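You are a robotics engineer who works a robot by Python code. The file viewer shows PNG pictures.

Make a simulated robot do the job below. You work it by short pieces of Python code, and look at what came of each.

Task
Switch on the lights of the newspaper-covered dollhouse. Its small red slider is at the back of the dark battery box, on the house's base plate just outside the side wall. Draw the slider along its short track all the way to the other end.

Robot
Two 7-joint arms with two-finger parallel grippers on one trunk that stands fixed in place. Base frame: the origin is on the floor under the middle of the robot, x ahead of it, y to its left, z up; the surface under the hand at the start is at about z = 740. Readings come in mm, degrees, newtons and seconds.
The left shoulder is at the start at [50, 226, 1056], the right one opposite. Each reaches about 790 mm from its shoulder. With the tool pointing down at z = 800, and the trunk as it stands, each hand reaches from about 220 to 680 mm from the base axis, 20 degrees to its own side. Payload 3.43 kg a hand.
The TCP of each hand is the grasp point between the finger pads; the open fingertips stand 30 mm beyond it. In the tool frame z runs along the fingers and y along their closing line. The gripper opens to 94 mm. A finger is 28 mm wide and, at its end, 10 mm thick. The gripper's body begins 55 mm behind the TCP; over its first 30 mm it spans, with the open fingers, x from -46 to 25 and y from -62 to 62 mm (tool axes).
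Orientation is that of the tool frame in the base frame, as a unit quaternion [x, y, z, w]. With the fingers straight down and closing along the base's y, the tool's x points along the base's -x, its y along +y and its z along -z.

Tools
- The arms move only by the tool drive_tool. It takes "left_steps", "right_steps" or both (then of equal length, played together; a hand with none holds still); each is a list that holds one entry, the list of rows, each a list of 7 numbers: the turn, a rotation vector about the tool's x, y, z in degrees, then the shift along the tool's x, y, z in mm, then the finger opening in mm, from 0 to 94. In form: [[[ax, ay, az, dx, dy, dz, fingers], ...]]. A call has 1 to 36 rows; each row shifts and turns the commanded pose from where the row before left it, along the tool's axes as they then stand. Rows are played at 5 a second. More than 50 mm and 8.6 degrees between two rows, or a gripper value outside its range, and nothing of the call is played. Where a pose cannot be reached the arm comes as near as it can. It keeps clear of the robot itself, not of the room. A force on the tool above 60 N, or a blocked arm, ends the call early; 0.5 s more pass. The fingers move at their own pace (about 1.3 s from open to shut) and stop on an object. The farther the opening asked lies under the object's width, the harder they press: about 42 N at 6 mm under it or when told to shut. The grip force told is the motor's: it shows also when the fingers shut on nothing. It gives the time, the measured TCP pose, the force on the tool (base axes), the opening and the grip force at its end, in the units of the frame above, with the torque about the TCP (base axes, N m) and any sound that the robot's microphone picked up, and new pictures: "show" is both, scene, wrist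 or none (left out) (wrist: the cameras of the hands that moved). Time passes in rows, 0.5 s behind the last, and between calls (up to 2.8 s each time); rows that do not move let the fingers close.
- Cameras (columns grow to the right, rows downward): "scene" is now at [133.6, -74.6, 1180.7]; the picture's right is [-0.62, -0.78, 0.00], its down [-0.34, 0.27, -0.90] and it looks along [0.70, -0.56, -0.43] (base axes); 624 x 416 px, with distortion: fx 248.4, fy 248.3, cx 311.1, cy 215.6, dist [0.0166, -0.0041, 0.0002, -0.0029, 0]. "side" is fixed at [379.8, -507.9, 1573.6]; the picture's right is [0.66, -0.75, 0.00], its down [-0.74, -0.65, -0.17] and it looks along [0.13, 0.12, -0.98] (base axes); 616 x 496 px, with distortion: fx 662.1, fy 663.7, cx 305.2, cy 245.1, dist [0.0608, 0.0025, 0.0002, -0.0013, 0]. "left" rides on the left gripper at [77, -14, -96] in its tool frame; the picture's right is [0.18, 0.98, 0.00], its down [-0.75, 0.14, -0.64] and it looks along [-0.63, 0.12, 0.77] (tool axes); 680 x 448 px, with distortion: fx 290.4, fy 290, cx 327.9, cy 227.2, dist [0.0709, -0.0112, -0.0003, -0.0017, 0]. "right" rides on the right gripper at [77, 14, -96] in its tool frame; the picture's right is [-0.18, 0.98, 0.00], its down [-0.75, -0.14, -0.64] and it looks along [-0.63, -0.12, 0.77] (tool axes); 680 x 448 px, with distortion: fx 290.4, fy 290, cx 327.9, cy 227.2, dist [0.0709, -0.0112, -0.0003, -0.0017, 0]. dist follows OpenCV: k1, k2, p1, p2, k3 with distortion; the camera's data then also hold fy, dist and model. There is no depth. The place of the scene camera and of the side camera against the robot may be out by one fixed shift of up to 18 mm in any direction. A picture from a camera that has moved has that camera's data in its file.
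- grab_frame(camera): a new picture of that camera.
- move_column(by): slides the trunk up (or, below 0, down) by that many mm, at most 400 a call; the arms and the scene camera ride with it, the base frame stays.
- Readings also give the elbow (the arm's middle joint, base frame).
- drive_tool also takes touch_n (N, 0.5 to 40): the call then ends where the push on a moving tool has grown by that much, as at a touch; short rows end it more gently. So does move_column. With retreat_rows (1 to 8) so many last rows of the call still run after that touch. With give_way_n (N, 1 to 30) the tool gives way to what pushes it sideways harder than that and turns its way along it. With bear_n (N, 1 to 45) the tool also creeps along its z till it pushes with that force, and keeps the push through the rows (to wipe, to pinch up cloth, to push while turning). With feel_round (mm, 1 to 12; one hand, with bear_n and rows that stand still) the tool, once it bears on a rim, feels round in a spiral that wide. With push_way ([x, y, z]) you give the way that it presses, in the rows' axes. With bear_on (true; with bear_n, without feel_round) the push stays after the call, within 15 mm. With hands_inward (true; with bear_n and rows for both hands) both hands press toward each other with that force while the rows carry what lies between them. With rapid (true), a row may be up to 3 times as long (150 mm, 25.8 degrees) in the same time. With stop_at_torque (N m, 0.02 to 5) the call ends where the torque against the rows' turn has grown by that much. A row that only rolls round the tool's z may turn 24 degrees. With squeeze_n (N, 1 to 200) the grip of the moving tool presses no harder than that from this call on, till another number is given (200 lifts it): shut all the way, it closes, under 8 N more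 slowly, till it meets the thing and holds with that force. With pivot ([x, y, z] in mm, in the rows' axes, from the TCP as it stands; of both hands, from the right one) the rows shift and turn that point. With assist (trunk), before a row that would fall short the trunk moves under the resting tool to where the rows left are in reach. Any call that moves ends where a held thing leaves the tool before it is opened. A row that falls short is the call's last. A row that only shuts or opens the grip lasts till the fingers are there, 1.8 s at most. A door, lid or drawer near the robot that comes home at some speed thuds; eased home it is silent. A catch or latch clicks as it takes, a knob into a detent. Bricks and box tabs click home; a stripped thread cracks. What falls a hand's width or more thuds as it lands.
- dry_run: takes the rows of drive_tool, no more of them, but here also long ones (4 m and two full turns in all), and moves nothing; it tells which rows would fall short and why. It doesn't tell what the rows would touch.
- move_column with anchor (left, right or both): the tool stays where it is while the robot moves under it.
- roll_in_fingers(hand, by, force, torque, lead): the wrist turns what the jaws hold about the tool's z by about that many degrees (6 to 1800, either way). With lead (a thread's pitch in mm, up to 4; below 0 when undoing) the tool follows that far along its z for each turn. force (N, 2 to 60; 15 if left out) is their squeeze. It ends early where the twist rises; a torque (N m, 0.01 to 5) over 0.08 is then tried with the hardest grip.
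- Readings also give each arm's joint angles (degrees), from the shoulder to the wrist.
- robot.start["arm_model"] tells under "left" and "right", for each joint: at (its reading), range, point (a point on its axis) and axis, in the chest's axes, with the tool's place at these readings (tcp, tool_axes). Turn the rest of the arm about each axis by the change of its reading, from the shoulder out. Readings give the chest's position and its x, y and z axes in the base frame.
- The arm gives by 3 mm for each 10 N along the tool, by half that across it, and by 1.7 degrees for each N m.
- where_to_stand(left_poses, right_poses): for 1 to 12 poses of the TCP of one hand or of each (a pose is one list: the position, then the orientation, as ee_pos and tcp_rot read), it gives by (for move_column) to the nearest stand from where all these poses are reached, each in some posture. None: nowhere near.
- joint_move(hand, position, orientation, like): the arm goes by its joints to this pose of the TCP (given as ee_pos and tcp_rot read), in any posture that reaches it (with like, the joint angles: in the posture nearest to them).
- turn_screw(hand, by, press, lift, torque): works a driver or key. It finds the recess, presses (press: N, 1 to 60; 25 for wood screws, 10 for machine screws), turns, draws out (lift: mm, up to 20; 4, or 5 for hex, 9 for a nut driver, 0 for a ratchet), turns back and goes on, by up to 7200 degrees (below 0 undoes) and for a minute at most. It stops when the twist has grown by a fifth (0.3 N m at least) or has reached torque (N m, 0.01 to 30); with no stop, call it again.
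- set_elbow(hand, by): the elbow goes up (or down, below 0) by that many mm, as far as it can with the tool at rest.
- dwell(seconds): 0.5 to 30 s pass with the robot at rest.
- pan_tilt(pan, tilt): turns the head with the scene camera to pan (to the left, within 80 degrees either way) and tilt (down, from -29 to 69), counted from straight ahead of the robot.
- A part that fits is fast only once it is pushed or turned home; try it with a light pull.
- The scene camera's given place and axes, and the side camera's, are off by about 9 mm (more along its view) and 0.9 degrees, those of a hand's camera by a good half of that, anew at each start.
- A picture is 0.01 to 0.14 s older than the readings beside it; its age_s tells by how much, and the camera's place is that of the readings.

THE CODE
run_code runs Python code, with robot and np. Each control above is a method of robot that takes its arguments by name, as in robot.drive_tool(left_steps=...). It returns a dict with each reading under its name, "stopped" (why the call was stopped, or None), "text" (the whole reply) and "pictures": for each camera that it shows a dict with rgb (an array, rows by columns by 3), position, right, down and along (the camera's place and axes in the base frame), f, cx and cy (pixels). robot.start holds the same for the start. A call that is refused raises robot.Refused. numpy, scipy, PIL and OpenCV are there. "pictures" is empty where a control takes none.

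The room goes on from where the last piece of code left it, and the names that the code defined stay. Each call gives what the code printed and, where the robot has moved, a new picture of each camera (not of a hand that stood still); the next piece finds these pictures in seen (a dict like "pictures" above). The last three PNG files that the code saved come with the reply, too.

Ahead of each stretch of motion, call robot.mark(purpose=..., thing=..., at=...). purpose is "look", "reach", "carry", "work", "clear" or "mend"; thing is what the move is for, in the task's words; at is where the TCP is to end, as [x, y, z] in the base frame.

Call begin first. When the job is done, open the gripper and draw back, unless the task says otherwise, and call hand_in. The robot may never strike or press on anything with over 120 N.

Request:
begin()

```text
The code runs in /workdir/runs/start0.
t: 0.0
left_ee_pos: [474.6, -45.5, 977.7]
left_tcp_rot: [0.0, 1.0, 0.0, 0.0]
left_force: [-0.2, -0.8, 0.4]
left_ft_torque: [-0.02, 0.0, -0.01]
left_opening: 94.1
left_finger_force: 0.1
left_joint angles: [86.8, -2.7, -61.5, 68.5, 75.4, -115.2, 67.2]
left_elbow: [352.8, 195.0, 1046.4]
right_ee_pos: [269.8, -387.8, 930.4]
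right_tcp_rot: [0.0, 1.0, 0.001, 0.0]
right_force: [-0.2, -0.2, 1.1]
right_ft_torque: [0.03, -0.02, -0.02]
right_opening: 94.0
right_finger_force: 0.1
right_joint angles: [23.3, 122.8, -26.0, 131.8, 113.7, -71.3, 24.0]
right_elbow: [3.4, -486.4, 1205.9]
trunk travel left (down, up): [-83.0, 184.0]
chest position: [0.5, 0.5, 1055.6]
chest axes: [[1.0, 0.0002, 0.0], [-0.0002, 1.0, 0.0], [0.0, 0.0, 1.0]]
head pan, tilt: [-38.5, 25.7]
at 0 s; pictures: scene, right, left, side
```

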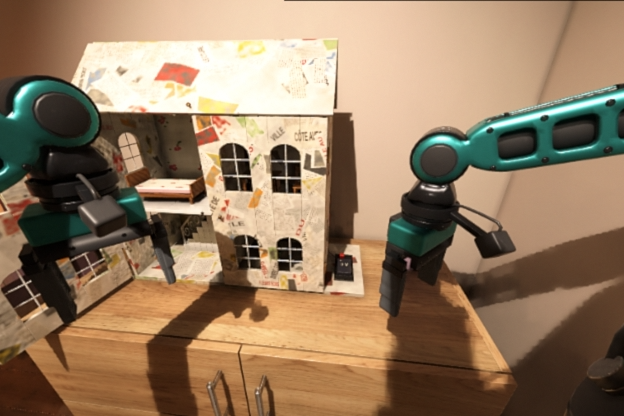

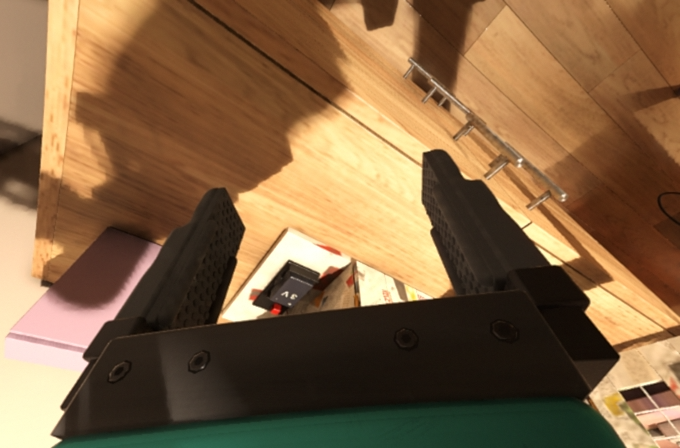

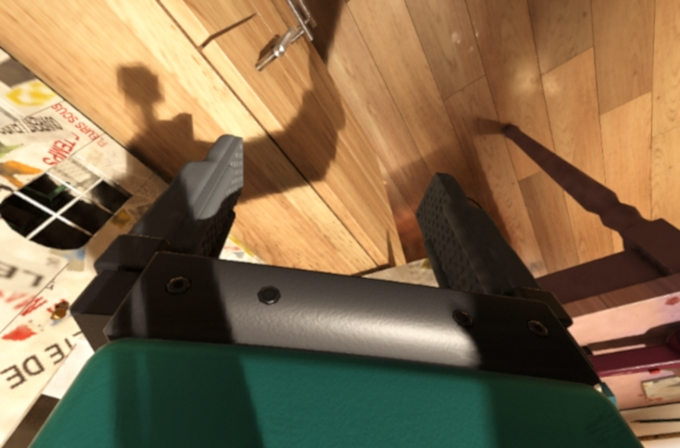

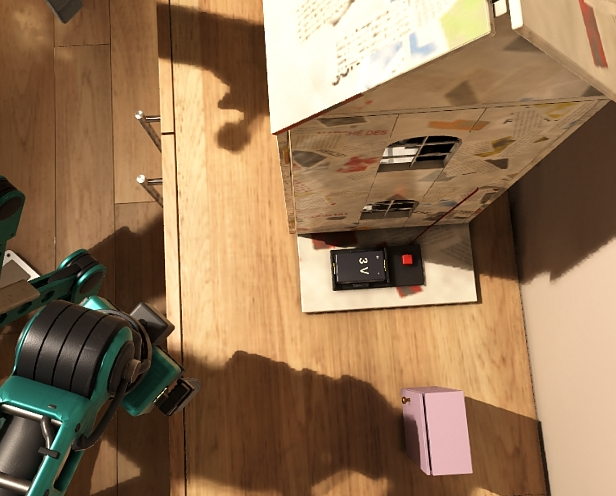

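```python
from PIL import Image
import cv2
print(robot.start.keys())
P=robot.start['pictures']
for k,v in P.items():
    print(k,{a:(b if a!='rgb' else b.shape) for a,b in v.items()})
def crop(p,box,s,name):
    im=Image.fromarray(p['rgb']).crop(box)
    im=im.resize((im.width*s,im.height*s),Image.BICUBIC); im.save(name)
crop(P['side'],(320,220,460,320),7,'a.png')
crop(P['scene'],(310,230,380,305),10,'b.png')
crop(P['right'],(220,230,360,330),7,'c.png')
print(robot.start['arm_model'])
```

```text
dict_keys(['stopped', 'text', 't', 'left_ee_pos', 'left_tcp_rot', 'left_force', 'left_ft_torque', 'left_opening', 'left_finger_force', 'left_joint angles', 'left_elbow', 'right_ee_pos', 'right_tcp_rot', 'right_force', 'right_ft_torque', 'right_opening', 'right_finger_force', 'right_joint angles', 'right_elbow', 'trunk travel left (down, up)', 'chest position', 'chest axes', 'head pan, tilt', 'pictures', 'arm_model'])
scene {'position': array([ 133.6,  -74.6, 1180.7]), 'right': array([-0.623 , -0.7822,  0.    ]), 'down': array([-0.3392,  0.2701, -0.9011]), 'along': array([ 0.7049, -0.5614, -0.4336]), 'f': 248.4, 'cx': 311.1, 'cy': 215.6, 'fy': 248.3, 'dist': array([ 0.0166, -0.0041,  0.0002, -0.0029,  0.    ]), 'model': 'radial', 'age_s': 0.027, 'rgb': (416, 624, 3)}
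right {'position': array([ 191.9, -375.7, 1027. ]), 'right': array([ 0.1838,  0.983 , -0.0015]), 'down': array([ 0.7533, -0.1398,  0.6427]), 'along': array([ 0.6315, -0.1192, -0.7661]), 'f': 290.4, 'cx': 327.9, 'cy': 227.2, 'fy': 290.0, 'dist': array([ 0.0709, -0.0112, -0.0003, -0.0017,  0.    ]), 'model': 'radial', 'age_s': 0.039, 'rgb': (448, 680, 3)}
left {'position': array([ 398.5,  -60. , 1074. ]), 'right': array([-1.854e-01,  9.826e-01,  8.000e-04]), 'down': array([0.7537, 0.1417, 0.6417]), 'along': array([ 0.6305,  0.1196, -0.7669]), 'f': 290.4, 'cx': 327.9, 'cy': 227.2, 'fy': 290.0, 'dist': array([ 0.0709, -0.0112, -0.0003, -0.0017,  0.    ]), 'model': 'radial', 'age_s': 0.042, 'rgb': (448, 680, 3)}
side {'position': array([ 379.8, -507.9, 1573.6]), 'right': array([ 0.658, -0.753,  0.   ]), 'down': array([-0.7414, -0.6479, -0.1748]), 'along': array([ 0.1316,  0.115 , -0.9846]), 'f': 662.1, 'cx': 305.2, 'cy': 245.1, 'fy': 663.7, 'dist': array([ 0.0608,  0.0025,  0.0002, -0.0013,  0.    ]), 'model': 'radial', 'age_s': 0.066, 'rgb': (496, 616, 3)}
{'left': {'at': [86.75, -2.72, -61.46, 68.46, 75.38, -115.16, 67.19], 'range': [[-66.0, 170.0], [-23.0, 147.0], [-147.0, 147.0], [2.0, 144.0], [-164.0, 164.0], [-115.0, 115.0], [-172.0, 172.0]], 'point': [[50.0, 161.2, 0.0], [50.0, 225.6, 0.0], [140.9, 221.3, -5.2], [352.7, 193.6, -7.6], [404.5, 120.8, 27.8], [475.0, -45.9, 112.8], [475.0, -45.9, 57.8]], 'axis': [[0.0, -1.0, 0.0], [0.0567, 0.0, 0.9984], [-0.9973, 0.0475, 0.0566], [-0.0725, -0.4772, -0.8758], [-0.3525, 0.8337, -0.4251], [-0.9211, -0.3894, 0.0001], [0.0002, -0.0001, 1.0]], 'slides': [False, False, False, False, False, False, False], 'tcp': [474.9, -45.9, -77.2], 'tool_axes': [[-1.0, -0.0018, 0.0002], [-0.0018, 1.0, 0.0001], [-0.0002, 0.0001, -1.0]]}, 'right':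 {'at': [23.27, 122.78, -26.03, 131.82, 113.69, -71.33, 23.99], 'range': [[-66.0, 170.0], [-23.0, 147.0], [-147.0, 147.0], [2.0, 144.0], [-164.0, 164.0], [-115.0, 115.0], [-172.0, 172.0]], 'point': [[50.0, -161.2, 0.0], [50.0, -225.6, 0.0], [30.5, -302.2, 45.3], [4.4, -485.8, 151.4], [95.7, -465.4, 129.0], [268.9, -388.7, 65.1], [269.0, -388.7, 10.1]], 'axis': [[0.0, -1.0, 0.0], [-0.9186, 0.0, -0.3951], [-0.2139, -0.8408, 0.4973], [0.1046, 0.4865, 0.8674], [0.8664, 0.3836, -0.3196], [0.4051, -0.9143, 0.0008], [0.0008, -0.0005, -1.0]], 'slides': [False, False, False, False, False, False, False], 'tcp': [269.1, -388.8, -124.9], 'tool_axes': [[-1.0, 0.0015, -0.0008], [0.0015, 1.0, -0.0005], [0.0008, -0.0005, -1.0]]}}
at 0 s; pictures: a.png, b.png, c.png
```

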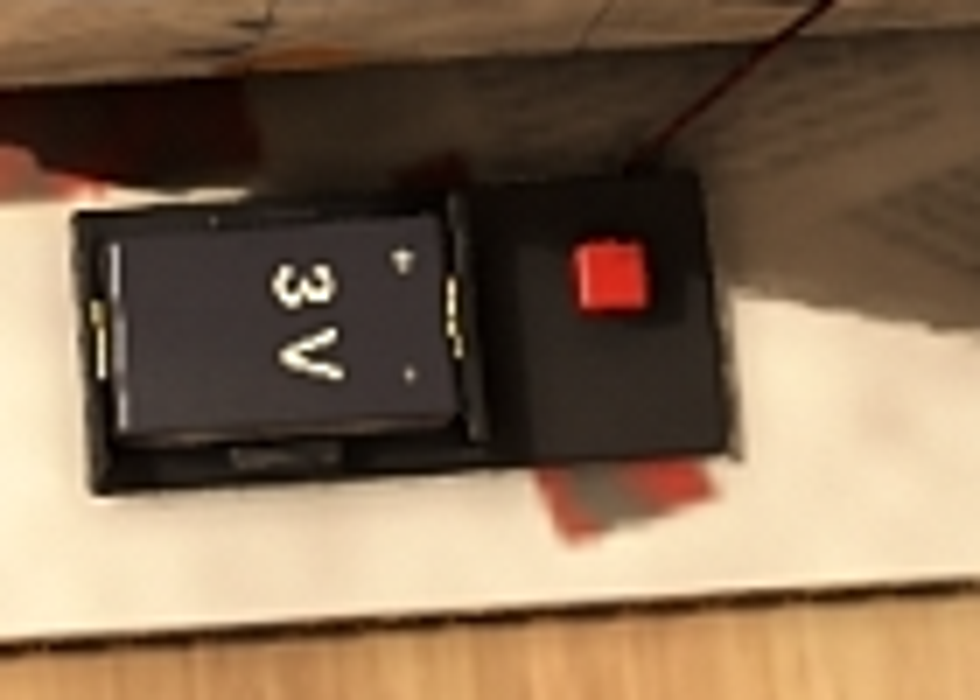

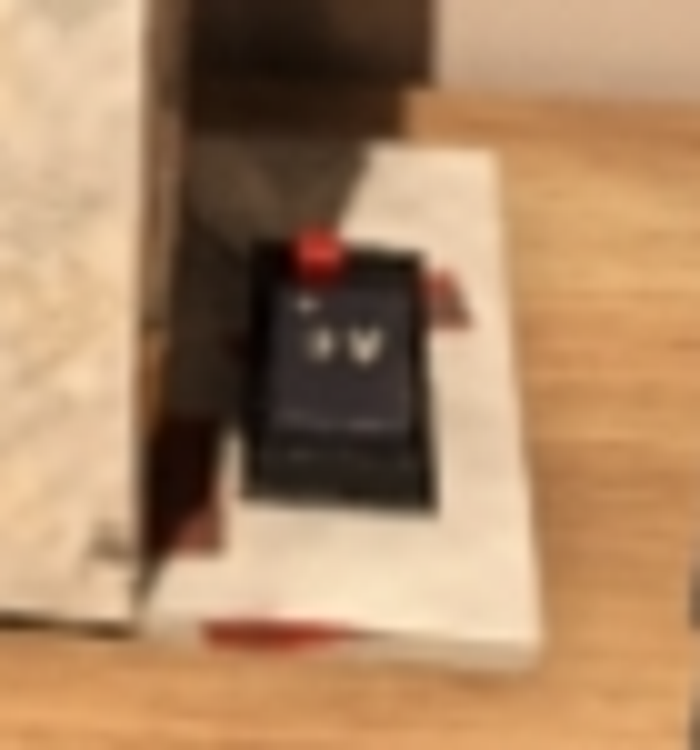

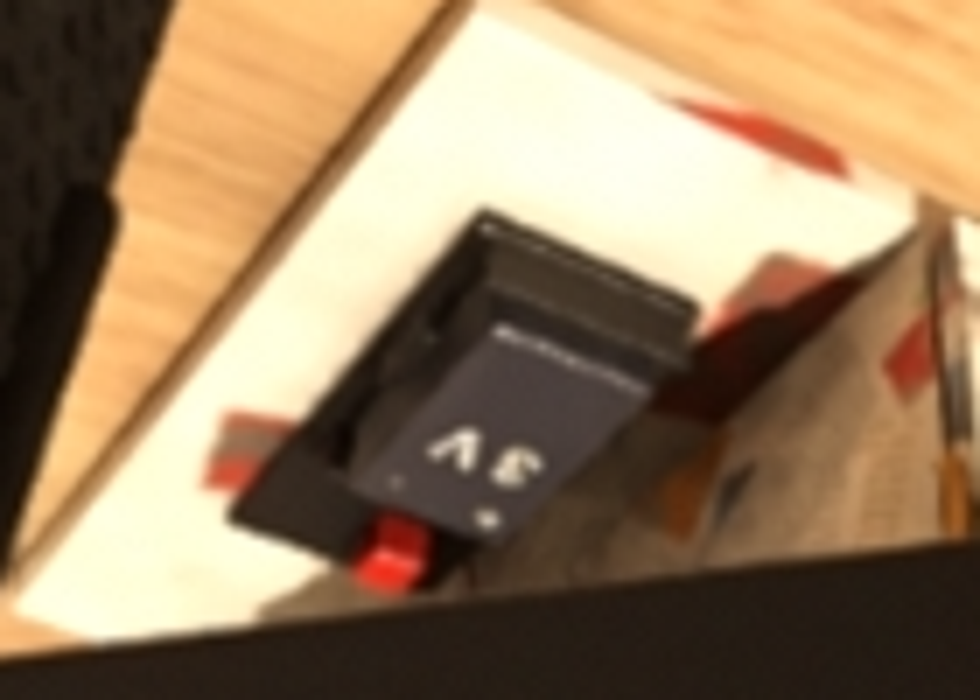

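```python
def ray(p,u,v):
    K=np.array([[p['f'],0,p['cx']],[0,p['fy'],p['cy']],[0,0,1]])
    x,y=cv2.undistortPoints(np.array([[[u,v]]],float),K,np.array(p['dist']))[0,0]
    d=x*p['right']+y*p['down']+p['along']
    return np.array(p['position'],float),d/np.linalg.norm(d)
def tri(rs):
    A=np.zeros((3,3));b=np.zeros(3)
    for o,d in rs:
        M=np.eye(3)-np.outer(d,d);A+=M;b+=M@o
    x=np.linalg.solve(A,b)
    return x.round(1),[round(float(np.linalg.norm(np.cross(x-o,d))),1) for o,d in rs]
def onz(p,u,v,z):
    o,d=ray(p,u,v); return (o+d*(z-o[2])/d[2]).round(1)
def proj(p,X):
    X=np.atleast_2d(X).astype(float)-p['position']
    c=np.stack([X@p['right'],X@p['down'],X@p['along']],1)
    K=np.array([[p['f'],0,p['cx']],[0,p['fy'],p['cy']],[0,0,1]])
    return cv2.projectPoints(c,np.zeros(3),np.zeros(3),K,np.array(p['dist']))[0][:,0]
def avg(cam,n=8):
    fr=[robot.grab_frame(camera=cam)['pictures'][cam] for i in range(n)]
    p=dict(fr[-1]); p['f32']=np.mean([f['rgb'].astype(float) for f in fr],0); p['rgb']=p['f32'].round().astype(np.uint8); return p
S=avg('side',12);C=avg('scene');R=avg('right')
def cropg(p,box,s,name,g=0.5,gain=1.3):
    a=p.get('f32',p['rgb']).astype(np.float32)[box[1]:box[3],box[0]:box[2]]
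    a=cv2.resize(a,None,fx=s,fy=s,interpolation=cv2.INTER_CUBIC).clip(0,255)
    Image.fromarray((255*gain*(a/255)**g).clip(0,255).astype(np.uint8)).save(name)
cropg(S,(380,235,440,295),14,'a.png',0.7,2.5)
cropg(R,(220,230,360,330),7,'c.png',0.6,1.5)
sa=lambda x,y:ray(S,320+(x+.5)/7-.5,220+(y+.5)/7-.5)
sb=lambda x,y:ray(C,310+(x+.5)/10-.5,230+(y+.5)/10-.5)
sc=lambda x,y:ray(R,220+(x+.5)/7-.5,230+(y+.5)/7-.5)
pts={'slider':((614,275),(318,243),(385,572)),'plus':((402,262),(306,303),(487,518)),'V':((310,355),(365,345),(455,447)),'3':((302,285),(320,343),(515,465)),
'boxFRbottom':((95,493),(437,517),(483,210))}
for k,(a,b,c) in pts.items():
    print(k,tri([sa(*a),sb(*b),sc(*c)]),tri([sa(*a),sc(*c)]),tri([sb(*b),sc(*c)]),tri([sa(*a),sb(*b)]))
print('plate FR',tri([ray(S,302.5,311.5),sb(540,640),sc(478,8)]))
print('plate BR',tri([ray(S,477,301),sb(497,152),sc(15,605)]))
```

```text
slider (array([ 555.5, -523. ,  766. ]), [3.9, 2.9, 4.0]) (array([ 555.4, -522.8,  769.1]), [3.5, 3.5]) (array([ 558.4, -527.4,  762.5]), [2.7, 2.7]) (array([ 555.9, -521.2,  764.1]), [2.6, 2.6])
plus (array([ 531.5, -493.3,  772.2]), [3.7, 3.6, 3.9]) (array([ 531.7, -493.2,  775.7]), [3.2, 3.2]) (array([ 532.6, -496.3,  770.1]), [3.2, 3.2]) (array([ 531.8, -491.9,  769.6]), [2.9, 2.9])
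V (array([ 508.1, -492.6,  772. ]), [4.6, 3.7, 4.7]) (array([ 508.2, -492.5,  775.8]), [4.0, 4.0]) (array([ 510.5, -497.2,  768.3]), [3.3, 3.3]) (array([ 508.3, -490.6,  769.7]), [3.3, 3.3])
3 (array([ 516.6, -483.3,  771.7]), [4.4, 3.6, 3.9]) (array([ 517.2, -483.1,  774.8]), [3.6, 3.6]) (array([ 517.2, -486.4,  769.7]), [3.0, 3.0]) (array([ 516.7, -481.6,  769.7]), [3.4, 3.4])
boxFRbottom (array([ 467.7, -479. ,  747.1]), [4.7, 4.1, 4.3]) (array([ 468.3, -478.8,  751. ]), [3.8, 3.8]) (array([ 468.9, -482.9,  743.9]), [3.4, 3.4]) (array([ 467.6, -477.2,  744.8]), [3.7, 3.7])
plate FR (array([ 422.3, -467.8,  742.9]), [5.0, 2.8, 3.8])
plate BR (array([ 574. , -621.4,  749.5]), [4.5, 3.9, 3.0])
at 0 s; pictures: a.png, c.png
```

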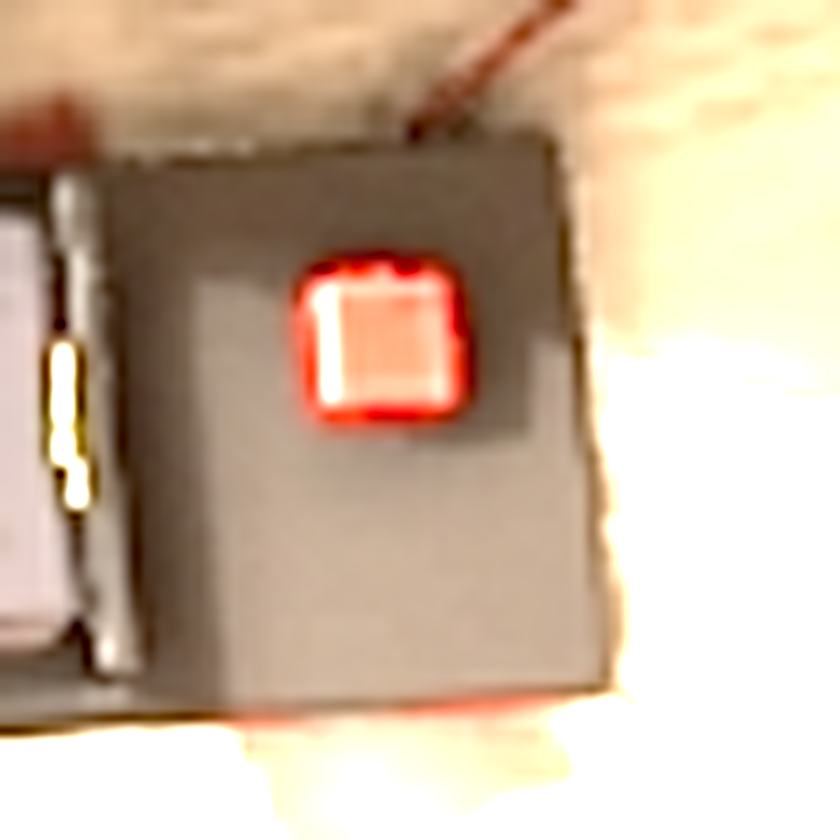

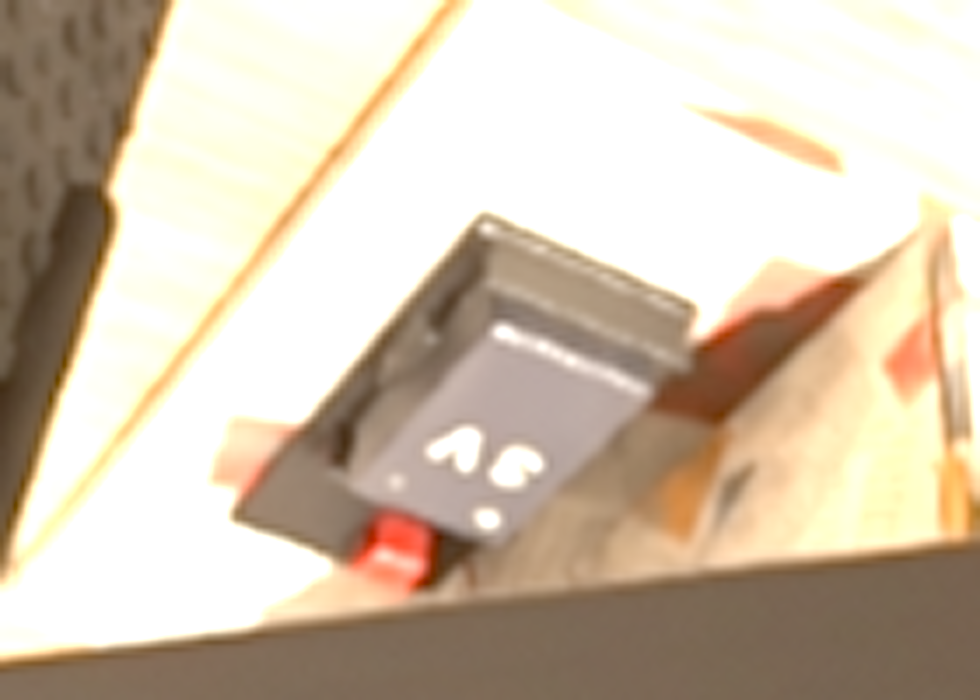

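```python
cropg(S,(250,0,616,330),3,'a.png',1,1)
cropg(C,(280,20,400,310),4,'b.png',1,1)
z=747
for k,uv in dict(plFR=(302.5,311.5),plBR=(477,301),wallF=(297,234.5),wallB=(470,223.5),boxFR=(333,290),boxBR=(423.5,284),boxBL=(419,244),boxFL=(330.5,250)).items():
    print(k,onz(S,*uv,z))
print('slider',onz(S,407,259,766))
print('eave',tri([ray(S,273,133),ray(C,333.5,113)]))
print('ridge',tri([ray(S,494,33),ray(C,338,39)]))
for uv in [(403,389),(421,392),(463,391),(472,473),(430,474),(407,458)]:
    print(uv,onz(S,*uv,740),onz(S,*uv,850))
```

```text
plFR [ 425.  -463.9  747. ]
plBR [ 578.  -618.8  747. ]
wallF [ 493.7 -394.5  747. ]
wallB [ 649.1 -550.9  747. ]
boxFR [ 470.3 -475.1  747. ]
boxBR [ 550.7 -555.5  747. ]
boxBL [ 586.2 -519.   747. ]
boxFL [ 506.6 -439.6  747. ]
slider [ 557.3 -519.5  766. ]
eave (array([ 476.7, -395.2, 1154.6]), [2.3, 2.3])
ridge (array([ 554.1, -474.8, 1278.5]), [1.2, 1.2])
(403, 389) [ 435.5 -618.6  740. ] [ 428.2 -604.   850. ]
(421, 392) [ 447.3 -637.4  740. ] [ 438.4 -620.3  850. ]
(463, 391) [ 482.2 -675.1  740. ] [ 468.6 -653.   850. ]
(472, 473) [ 414.8 -741.9  740. ] [ 410.2 -711.   850. ]
(430, 474) [ 380.8 -705.3  740. ] [ 380.7 -679.2  850. ]
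(407, 458) [ 376.6 -673.3  740. ] [ 377.1 -651.4  850. ]
at 0 s; pictures: a.png, b.png
```

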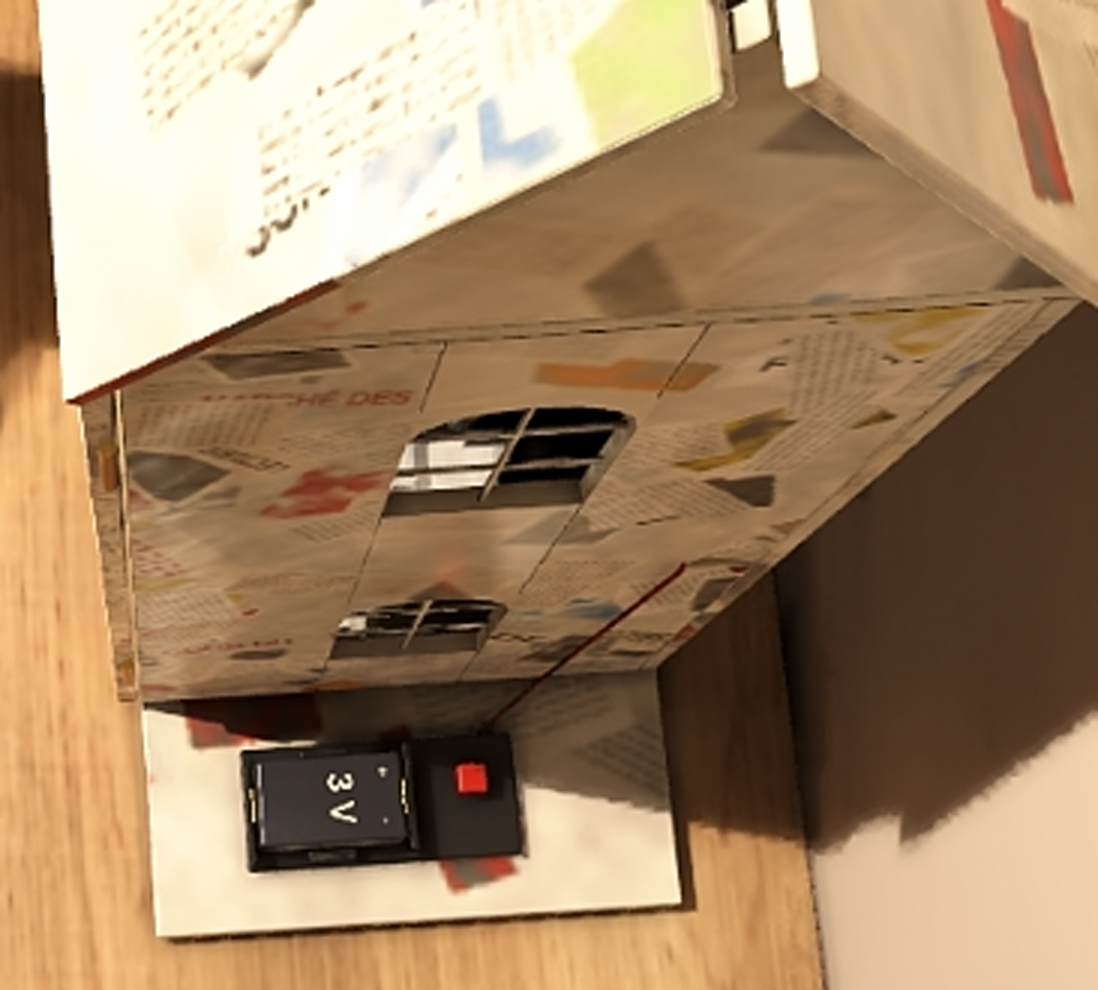

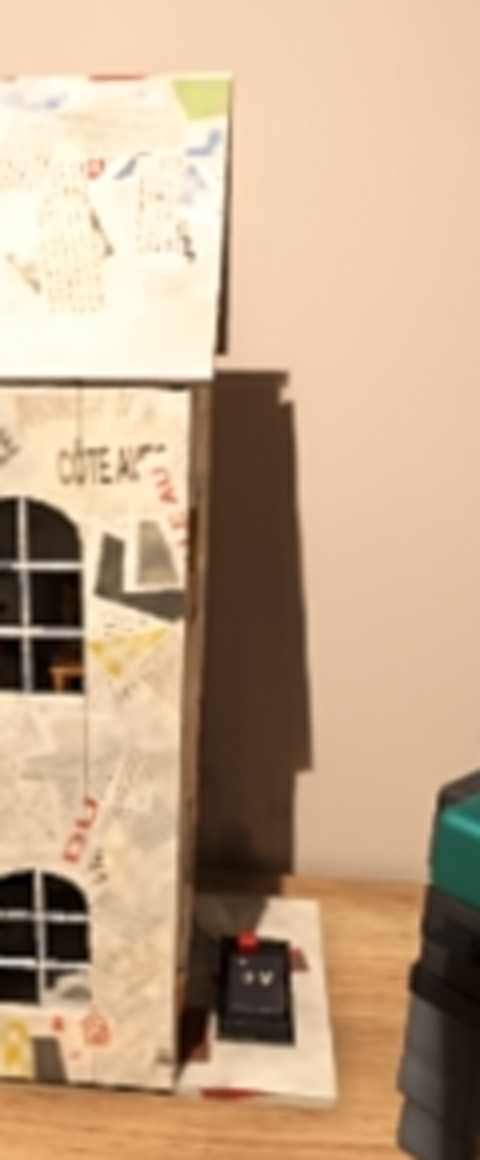

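```python
from scipy.spatial.transform import Rotation as Rot, Slerp
U=np.array([0.705,-0.709,0]);U/=np.linalg.norm(U);Z=np.array([0,0,1.]);N=np.cross(U,Z)
print(N)
tilt=np.radians(4)
tz=-Z*np.cos(tilt)-N*np.sin(tilt);tx=-U;ty=np.cross(tz,tx)
Rg=Rot.from_matrix(np.stack([tx,ty,tz],1))
def rows_from(p0,R0,poses,op):
    rows=[];p=np.array(p0,float);Rr=R0
    for q,Q in poses:
        rows.append([*map(float,(Rr.inv()*Q).as_rotvec(degrees=True)),*map(float,Rr.inv().apply(q-p)),op]);p=q;Rr=Q
    return rows
sl=np.array([556.,-522.,767.])
last=robot.start
p0=np.array(last['right_ee_pos']);R0=Rot.from_quat(last['right_tcp_rot'])
hov=sl+N*48-U*5;hov[2]=850
ctrl=hov+np.array([0,0,60])+N*12-U*40
sp=Slerp([0,1],Rot.concatenate([R0,Rg]))
n=16;poses=[]
for i in range(1,n+1):
    t=i/n;s=t*t*(3-2*t)
    poses.append(((1-s)**2*p0+2*s*(1-s)*ctrl+s*s*hov,sp(min(1,s*1.15))))
rows=rows_from(p0,R0,poses,94)
print(np.round(rows,1))
fin=sl+N*38;fin[2]=788
print(robot.dry_run(right_steps=[rows+rows_from(hov,Rg,[(fin,Rg),(fin+N*18,Rg)],94)])['text'])
o,d=ray(S,478,188);w=o+d*((np.array([493.7,-394.5,747])-o)@N)/(d@N);print('wire top',w,(w-sl)@U)
```

```text
[-0.70910425 -0.70510366  0.        ]
[[ -0.   -0.    0.6  -4.7  -3.2   0.5  94. ]
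 [ -0.1  -0.1   1.6 -13.2  -8.8   1.3  94. ]
 [ -0.2  -0.1   2.6 -20.2 -12.7   2.2  94. ]
 [ -0.3  -0.1   3.3 -25.6 -14.5   3.2  94. ]
 [ -0.3  -0.1   3.9 -29.2 -14.3   4.2  94. ]
 [ -0.4  -0.2   4.4 -30.9 -12.6   5.2  94. ]
 [ -0.4  -0.2   4.7 -30.8  -9.8   6.2  94. ]
 [ -0.4  -0.2   4.8 -28.9  -6.7   7.1  94. ]
 [ -0.4  -0.2   4.8 -25.7  -3.7   7.9  94. ]
 [ -0.4  -0.2   4.7 -21.5  -1.2   8.3  94. ]
 [ -0.4  -0.2   4.4 -16.9   0.4   8.4  94. ]
 [ -0.3  -0.1   3.9 -12.5   1.2   8.   94. ]
 [ -0.1  -0.    1.3  -8.5   1.4   7.2  94. ]
 [  0.    0.    0.   -5.4   1.    5.7  94. ]
 [  0.    0.    0.   -2.9   0.6   3.8  94. ]
 [  0.    0.    0.   -0.9   0.2   1.4  94. ]]
every row is in reach
wire top [ 623.17930665 -524.71394101  929.33209238] 49.29284194195202
at 0 s; pictures: scene, side
```

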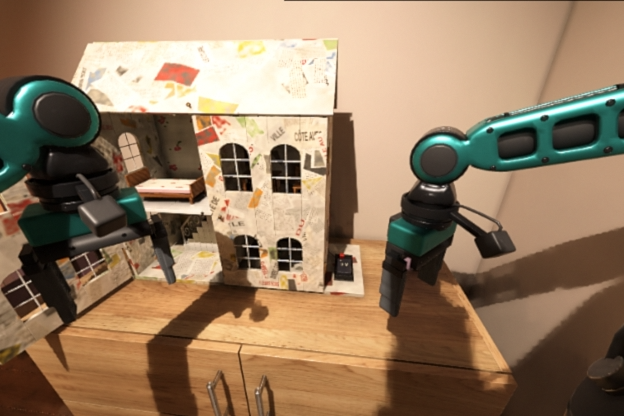

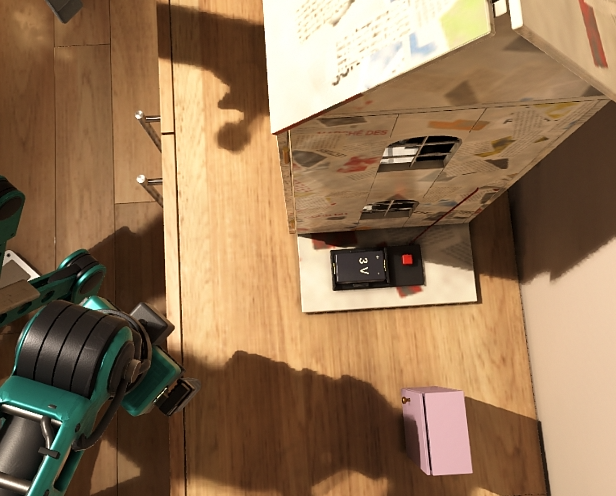

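```python
robot.mark(purpose="reach",thing="small red slider",at=hov.round(1).tolist())
r1=robot.drive_tool(right_steps=[rows],show="both")
print(r1['text'])
R1=avg('right',6)
print({k:v for k,v in R1.items() if k in('position','right','down','along')})
print(proj(R1,sl))
cropg(R1,(280,20,480,220),5,'a.png',0.7,1.2)
```

```text
t: 3.6
left_ee_pos: [474.5, -45.6, 977.8]
left_tcp_rot: [0.0, 1.0, 0.0, 0.0]
left_force: [0.6, 0.4, 0.0]
left_ft_torque: [0.0, 0.03, 0.01]
left_opening: 94.1
left_finger_force: 0.0
left_joint angles: [86.7, -2.7, -61.5, 68.5, 75.4, -115.2, 67.2]
left_elbow: [352.8, 195.0, 1046.4]
right_ee_pos: [517.6, -554.1, 853.1]
right_tcp_rot: [0.383, 0.923, 0.029, 0.015]
right_force: [0.9, 0.7, -0.3]
right_ft_torque: [0.01, 0.03, 0.0]
right_opening: 94.0
right_finger_force: 0.1
right_joint angles: [-66.5, 132.4, 22.3, 44.3, 142.6, -69.5, 22.2]
right_elbow: [250.4, -445.4, 1124.9]
right joints allow a turn about the tool's z of: [150.0, -190.0]
trunk travel left (down, up): [-83.0, 184.0]
chest position: [0.5, 0.5, 1055.7]
chest axes: [[1.0, 0.0, 0.0], [0.0, 1.0, 0.0], [0.0, 0.0, 1.0]]
head pan, tilt: [-38.5, 25.7]
{'position': array([ 468.8, -494.6,  949. ]), 'right': array([0.8247, 0.562 , 0.0646]), 'down': array([ 0.4   , -0.6601,  0.6358]), 'along': array([ 0.3999, -0.4984, -0.7692])}
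[[397.51630276 129.60484325]]
at 4 s; pictures: scene, right, side, a.png
```

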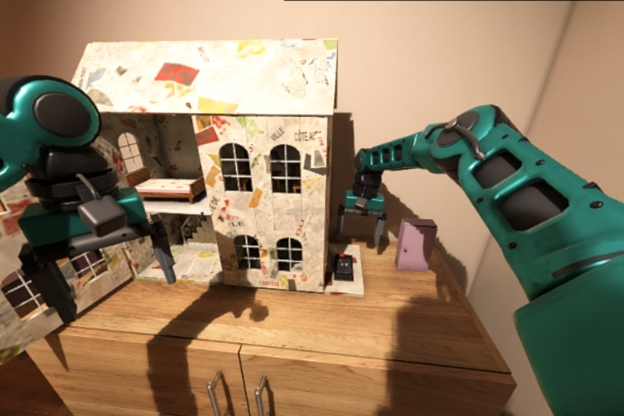

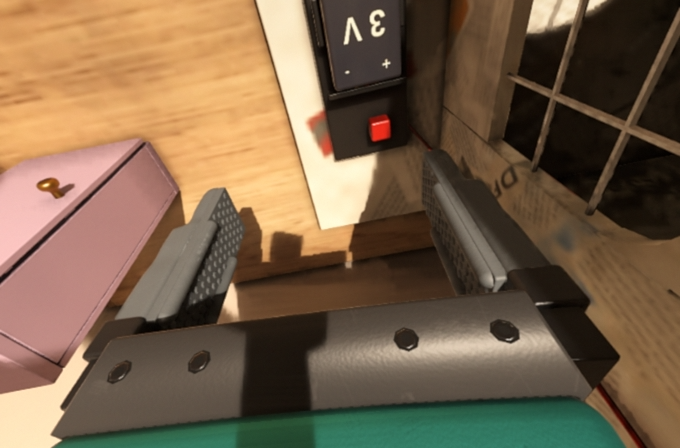

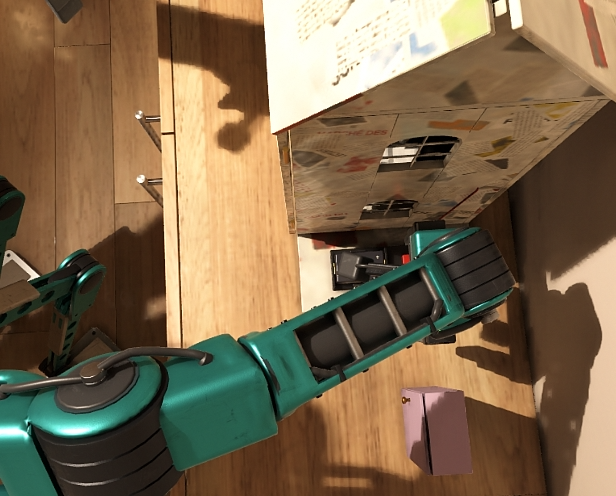

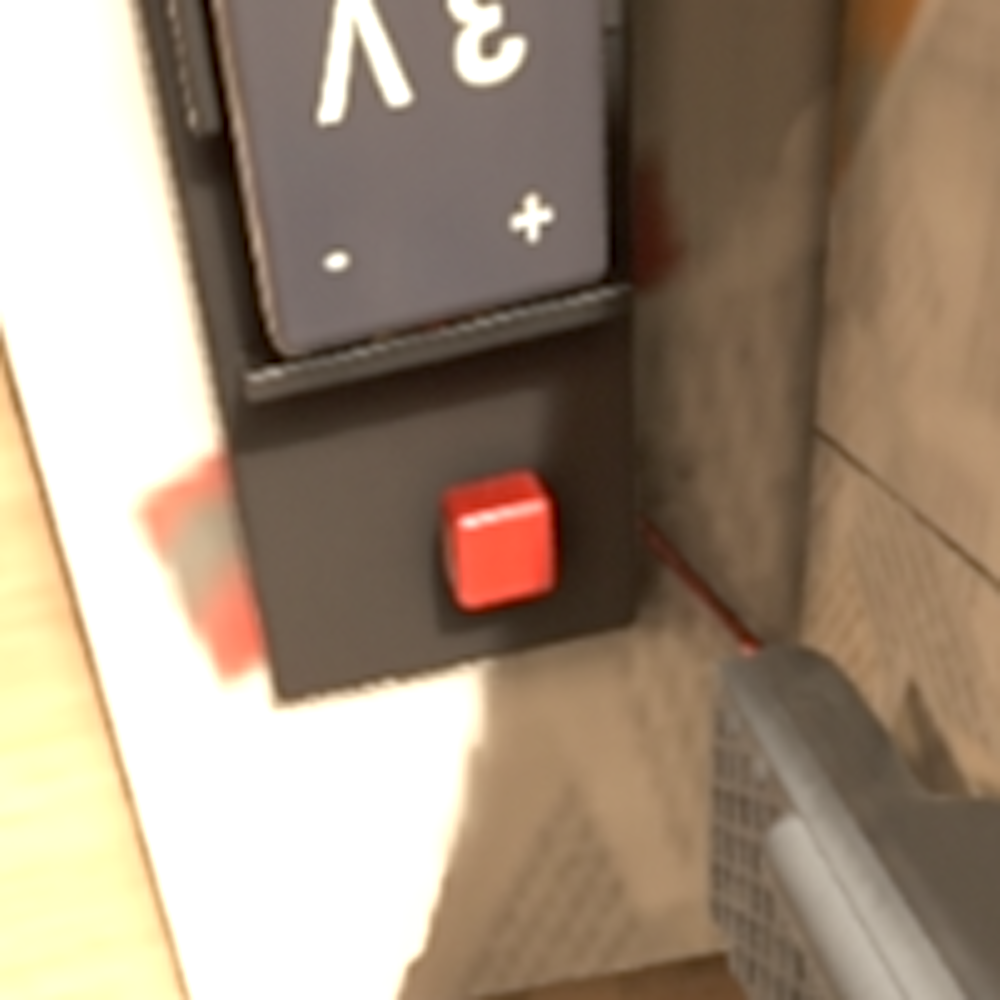

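```python
p1=np.array(r1['right_ee_pos']);Q1=Rot.from_quat(r1['right_tcp_rot'])
print('cam in tool',Q1.inv().apply(R1['position']-p1),Q1.inv().apply([R1['right'],R1['down'],R1['along']]))
print('cam in tool0',R0.inv().apply(R['position']-p0),R0.inv().apply([R['right'],R['down'],R['along']]))
for x in (14,7,0,-7,-14):
    print(x,proj(R1,p1+Q1.apply([[x,47,30],[x,-47,30]])).round(1).tolist())
cropg(R1,(390,130,630,400),4,'a.png',0.7,1.2)
cropg(R1,(40,170,280,440),4,'b.png',0.7,1.2)
C1=avg('scene',8);S1=avg('side',6)
cropg(C1,(315,175,405,300),8,'c.png',0.7,1.1)
print(((proj(C1,p1+Q1.apply([[0,52,30],[0,-52,30]]))-[315,175]+.5)*8).round())
```

```text
cam in tool [ 76.06399662  13.70523806 -95.62915281] [[-1.84698502e-01  9.82870081e-01  3.42805927e-04]
 [-7.53338965e-01 -1.41365515e-01 -6.42238153e-01]
 [-6.31070473e-01 -1.18850034e-01  7.66561112e-01]]
cam in tool0 [ 77.9         12.29317561 -96.57560682] [[-0.1838      0.98299503  0.003466  ]
 [-0.7533     -0.13851432 -0.64297831]
 [-0.6315     -0.12073196  0.76586007]]
14 [[426.7, 140.9], [228.7, 175.1]]
7 [[426.1, 155.2], [234.4, 187.2]]
0 [[425.6, 168.6], [239.8, 198.6]]
-7 [[425.1, 181.1], [244.8, 209.4]]
-14 [[424.7, 192.8], [249.5, 219.5]]
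[[206. 490.]
 [505. 524.]]
at 4 s; pictures: a.png, b.png, c.png
```

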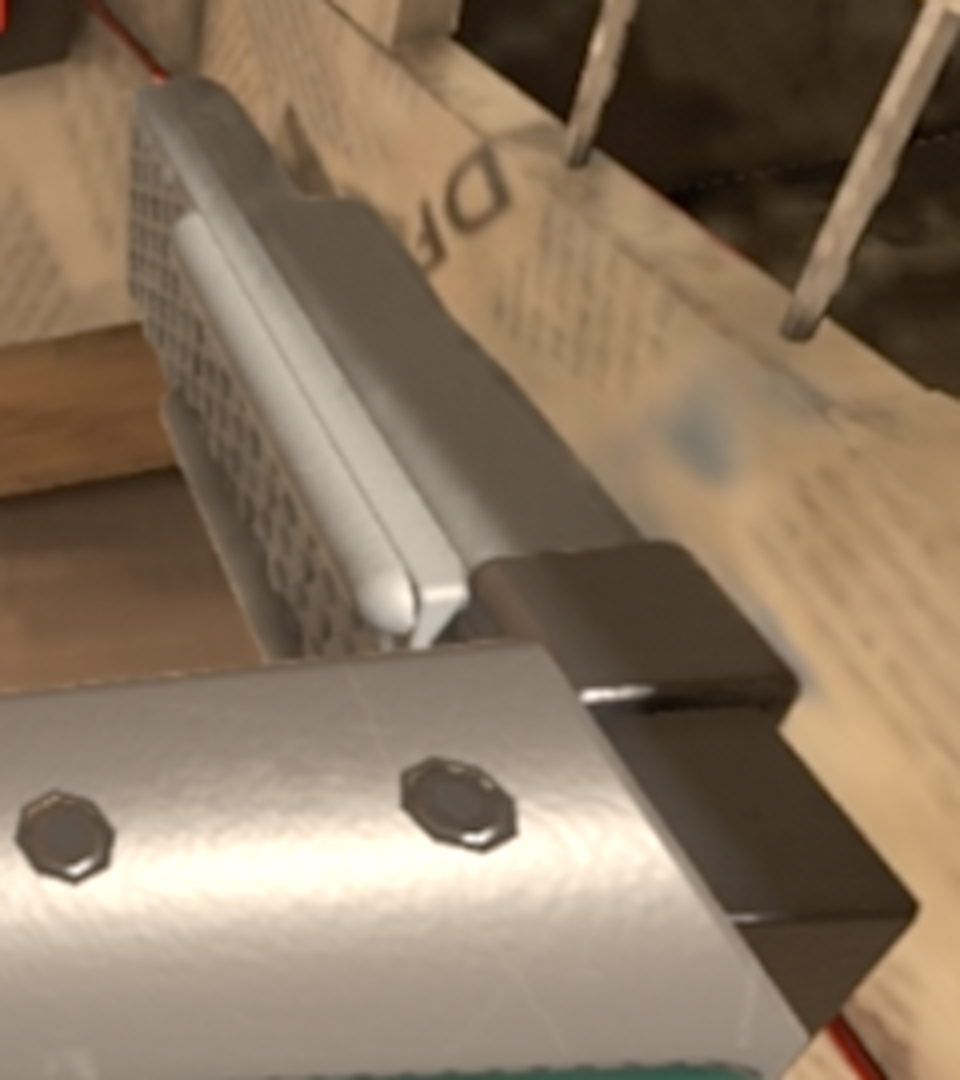

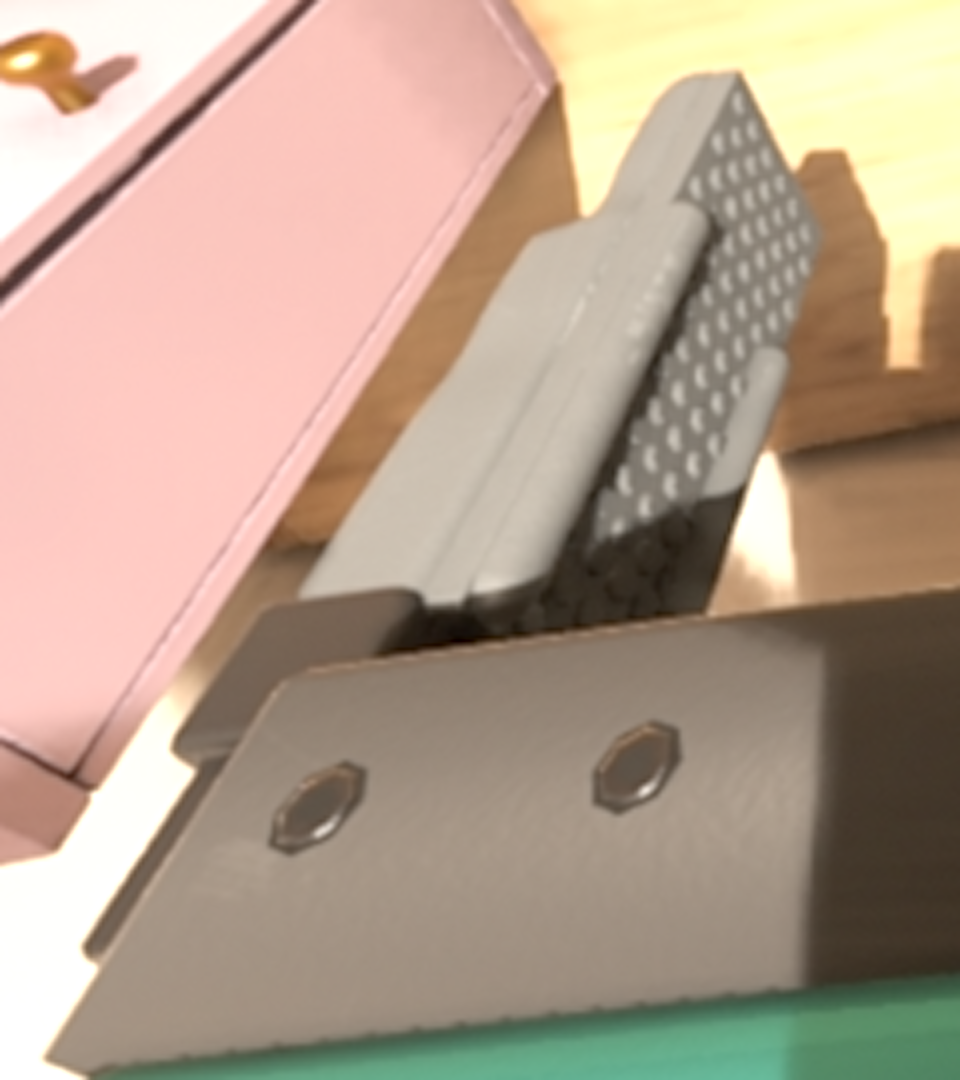

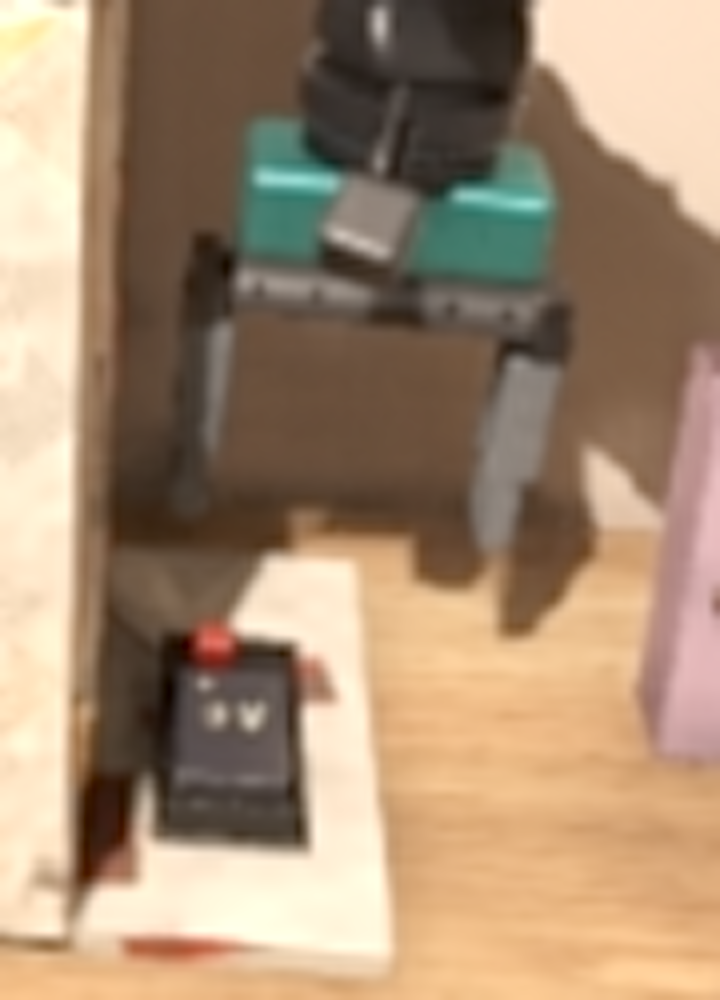

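```python
from scipy.optimize import least_squares
def px(o,s): return lambda x,y:(o[0]+(x+.5)/s-.5,o[1]+(y+.5)/s-.5)
A=px((320,220),7);B=px((310,230),10);Cc=px((220,230),7);D=px((280,20),5);FR=px((390,130),4);FL=px((40,170),4);E=px((315,175),8);A2=px((380,235),14)
views={'S':(S,'side'),'C':(C,'scene'),'R0':(R,'hand'),'R1':(R1,'hand')}
toolcam=dict(R1);toolcam.update(position=np.array([77,14,-96.]),right=np.array([-.1845,.9828,0]),down=np.array([-.7533,-.1413,-.6423]),along=np.array([-.6312,-.1186,.7665]))
obs={
'slider':{'S':A2(388,345),'C':B(318,243),'R0':Cc(385,574),'R1':D(507,556)},
'plus':{'S':A(402,262),'C':B(306,303),'R0':Cc(487,518),'R1':D(532,218)},
'minus':{'S':A(409,375),'R0':Cc(396,483),'R1':D(336,262)},
'boxBR':{'S':A2(610,688),'C':B(424,255),'R0':Cc(230,517),'R1':D(278,702)},
'boxBL':{'S':A2(556,135),'C':B(252,240),'R1':D(636,622)},
'boxFR':{'S':A(95,493),'C':B(437,517),'R0':Cc(483,210)},
'plFR':{'S':(302.5,311.5),'C':B(540,640),'R0':Cc(478,8)},
'plBR':{'S':(476.5,301),'C':B(497,152),'R0':Cc(15,605),'R1':(320.5,228.5)},
'wallR':{'S':A2(125,670),'R0':Cc(340,492),'R1':D(250,388)},
'wallL':{'S':A2(78,180),'R1':D(628,300)},
}
names=list(obs)
def adj(p,e):
    q=dict(p);M=np.stack([p['right'],p['down'],p['along']],1)
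    q['position']=p['position']+M@e[:3];M2=M@Rot.from_rotvec(e[3:],degrees=True).as_matrix()
    q['right'],q['down'],q['along']=M2.T;return q
sym=[(FR(459,805),FL(319,808)),(FR(66,837),FL(637,767)),(FR(540,646),FL(288,675))]
scene_tips=[(p1,Q1,E(188,506),E(495,544))]
def fit():
    names=list(obs);hv=[k for k in views if views[k][1]=='hand']
    def unpack(x):
        e={'side':x[:6],'scene':x[6:12],'hand':x[12:18]};w=x[18];sy=x[19:28].reshape(3,3)
        pe=dict(zip(hv,x[28:28+6*len(hv)].reshape(-1,6)));X=x[28+6*len(hv):].reshape(-1,3);return e,w,sy,pe,X
    def res(x):
        e,w,sy,pe,X=unpack(x);r=[]
        cams={k:adj(p,e[t]+pe.get(k,0)) for k,(p,t) in views.items()}
        for nm,Xi in zip(names,X):
            for k,uv in obs[nm].items(): r+=list((proj(cams[k],Xi)[0]-uv)/0.6)
        tc=adj(toolcam,e['hand'])
        r+=list((proj(tc,[[w,47,30],[-w,47,30],[w,-47,30],[-w,-47,30]])-[FR(135,92),FR(128,295),FL(738,72),FL(822,235)]).ravel()/1.0)
        for s,(a,b) in zip(sy,sym): r+=list((proj(tc,[s,s*[1,-1,1]])-[a,b]).ravel()/0.8)
        for pp,QQ,a,b in scene_tips: r+=list((proj(cams['C'],pp+QQ.apply([[0,51,30],[0,-51,30]]))-[a,b]).ravel()/1.0)
        r+=list(e['side']/[9,9,12,.6,.6,.6])+list(e['scene']/[9,9,12,.6,.6,.6])+list(e['hand']/[3,3,4,.35,.35,.35])+[(w-13.5)/1]
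        for k in hv: r+=list(pe[k]/[.6,.6,.6,.1,.1,.1])
        return np.array(r)
    X0=[tri([ray(views[k][0],*uv) for k,uv in obs[nm].items()])[0] for nm in names]
    x0=np.r_[np.zeros(18),13.5,[25,40,-62,25,22,-62,25,50,-55],np.zeros(6*len(hv)),np.ravel(X0)]
    s=least_squares(res,x0,loss='soft_l1');e,w,sy,pe,X=unpack(s.x)
    sd=np.sqrt(np.diag(np.linalg.inv(s.jac.T@s.jac)))[28+6*len(hv):].reshape(-1,3)
    print('cost',s.cost,len(s.fun),'max',np.abs(s.fun).max(),{k:v.round(2) for k,v in e.items()},w,sy.round(1))
    for nm,Xi,d in zip(names,X,sd): print(nm,Xi.round(1),'u,n',round(Xi@U,1),round(Xi@N,1),d.round(1))
    return dict(zip(names,X)),e,pe
X,e,pe=fit()
print('tcp u,n',p1@U,p1@N)
R1a=adj(R1,e['hand']+pe['R1'])
for uv in [D(838,20),D(815,430),D(802,630)]:
    w=onz(R1a,*uv,X['plBR'][2]);print('wall',w,w@U,w@N)
for uv in [D(460,522),D(550,503),D(556,590),D(465,610)]:
    w=onz(R1a,*uv,X['slider'][2]);print('sl',w,w@U,w@N)
```

```text
cost 15.975693185649634 121 max 3.731123279468136 {'side': array([-2.52,  5.35,  0.34, -0.44, -0.11, -0.05]), 'scene': array([ 4.81, -1.92,  1.42, -0.01,  0.1 , -0.05]), 'hand': array([ 2.31, -5.18,  1.97, -0.08, -0.25,  0.34])} 13.617597369760272 [[ 24.   39.1 -61.5]
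 [ 23.9  21.5 -61.5]
 [ 23.2  46.8 -52.9]]
slider [ 545.1 -523.7  769.6] u,n 755.7 -17.3 [1.4 1.  2.6]
plus [ 521.6 -494.6  775.8] u,n 718.5 -21.2 [1.2 0.8 2.3]
minus [ 507.  -508.6  775.9] u,n 718.1 -0.9 [1.1 0.9 2.3]
boxBR [ 537.  -559.2  756.1] u,n 775.1 13.5 [1.4 1.3 2.7]
boxBL [ 572.  -523.5  756.9] u,n 774.5 -36.5 [1.8 1.1 3.1]
boxFR [ 458.3 -479.9  752. ] u,n 663.5 13.4 [1.4 1.  2.4]
plFR [ 413.4 -468.6  747.2] u,n 623.8 37.3 [1.5 1.  2.5]
plBR [ 564.9 -621.6  751. ] u,n 839.1 37.7 [1.7 1.8 2.9]
wallR [ 506.3 -523.6  775.8] u,n 728.3 10.1 [1.1 0.9 2.4]
wallL [ 538.3 -494.8  768.6] u,n 730.4 -32.8 [2.3 0.9 5.8]
tcp u,n 757.8763160081319 23.66557909585947
wall [ 545.4 -463.   751. ] 712.8788008871619 -60.28246217335705
wall [ 576.7 -493.2  751. ] 756.3634936068911 -61.18329460545911
wall [ 596.5 -512.8  751. ] 784.2229892538033 -61.40352698199831
sl [ 537.5 -523.5  769.6] 750.2092888722923 -12.021767329705735
sl [ 545.4 -515.9  769.6] 750.3904154998637 -22.98247867271554
sl [ 553.3 -523.6  769.6] 761.4208370910334 -23.155104050511458
sl [ 545.2 -531.7  769.6] 761.4532418548839 -11.700020029375734
at 4 s; pictures: none, as the robot has not moved
```

```python
g=robot.grab_frame(camera='right');print(g['text'])
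w=onz(R1a,179,190,741);print('cabinet',w@U,w@N)
tip=U*755.5+N*(-27.7)+Z*761
tgt=tip-Rg.apply([0,47,30]);print(tgt,hov,p1,(Q1.inv()*Rg).as_rotvec(degrees=True))
print(robot.dry_run(right_steps=[rows_from(hov,Rg,[(tgt,Rg),(tgt+N*20,Rg)],94)])['text'])
```

```text
taken
cabinet 781.9574561959623 137.58352626510077
[ 517.6173483  -550.73159772  787.64836724] [ 518.4374779  -552.29945435  850.        ] [ 517.6 -554.1  853.1] [-0.27031356  0.30776515  0.10070138]
right hand would fall short: row 1, 2 (row 1: joint 1, 5 at its end (1 is at the shoulder); short by 42.0 mm and 0.0 degrees; another posture of the arm reaches the last pose; with assist the robot looks for a place from which the rows are in reach)
at 4 s; pictures: scene, side
```

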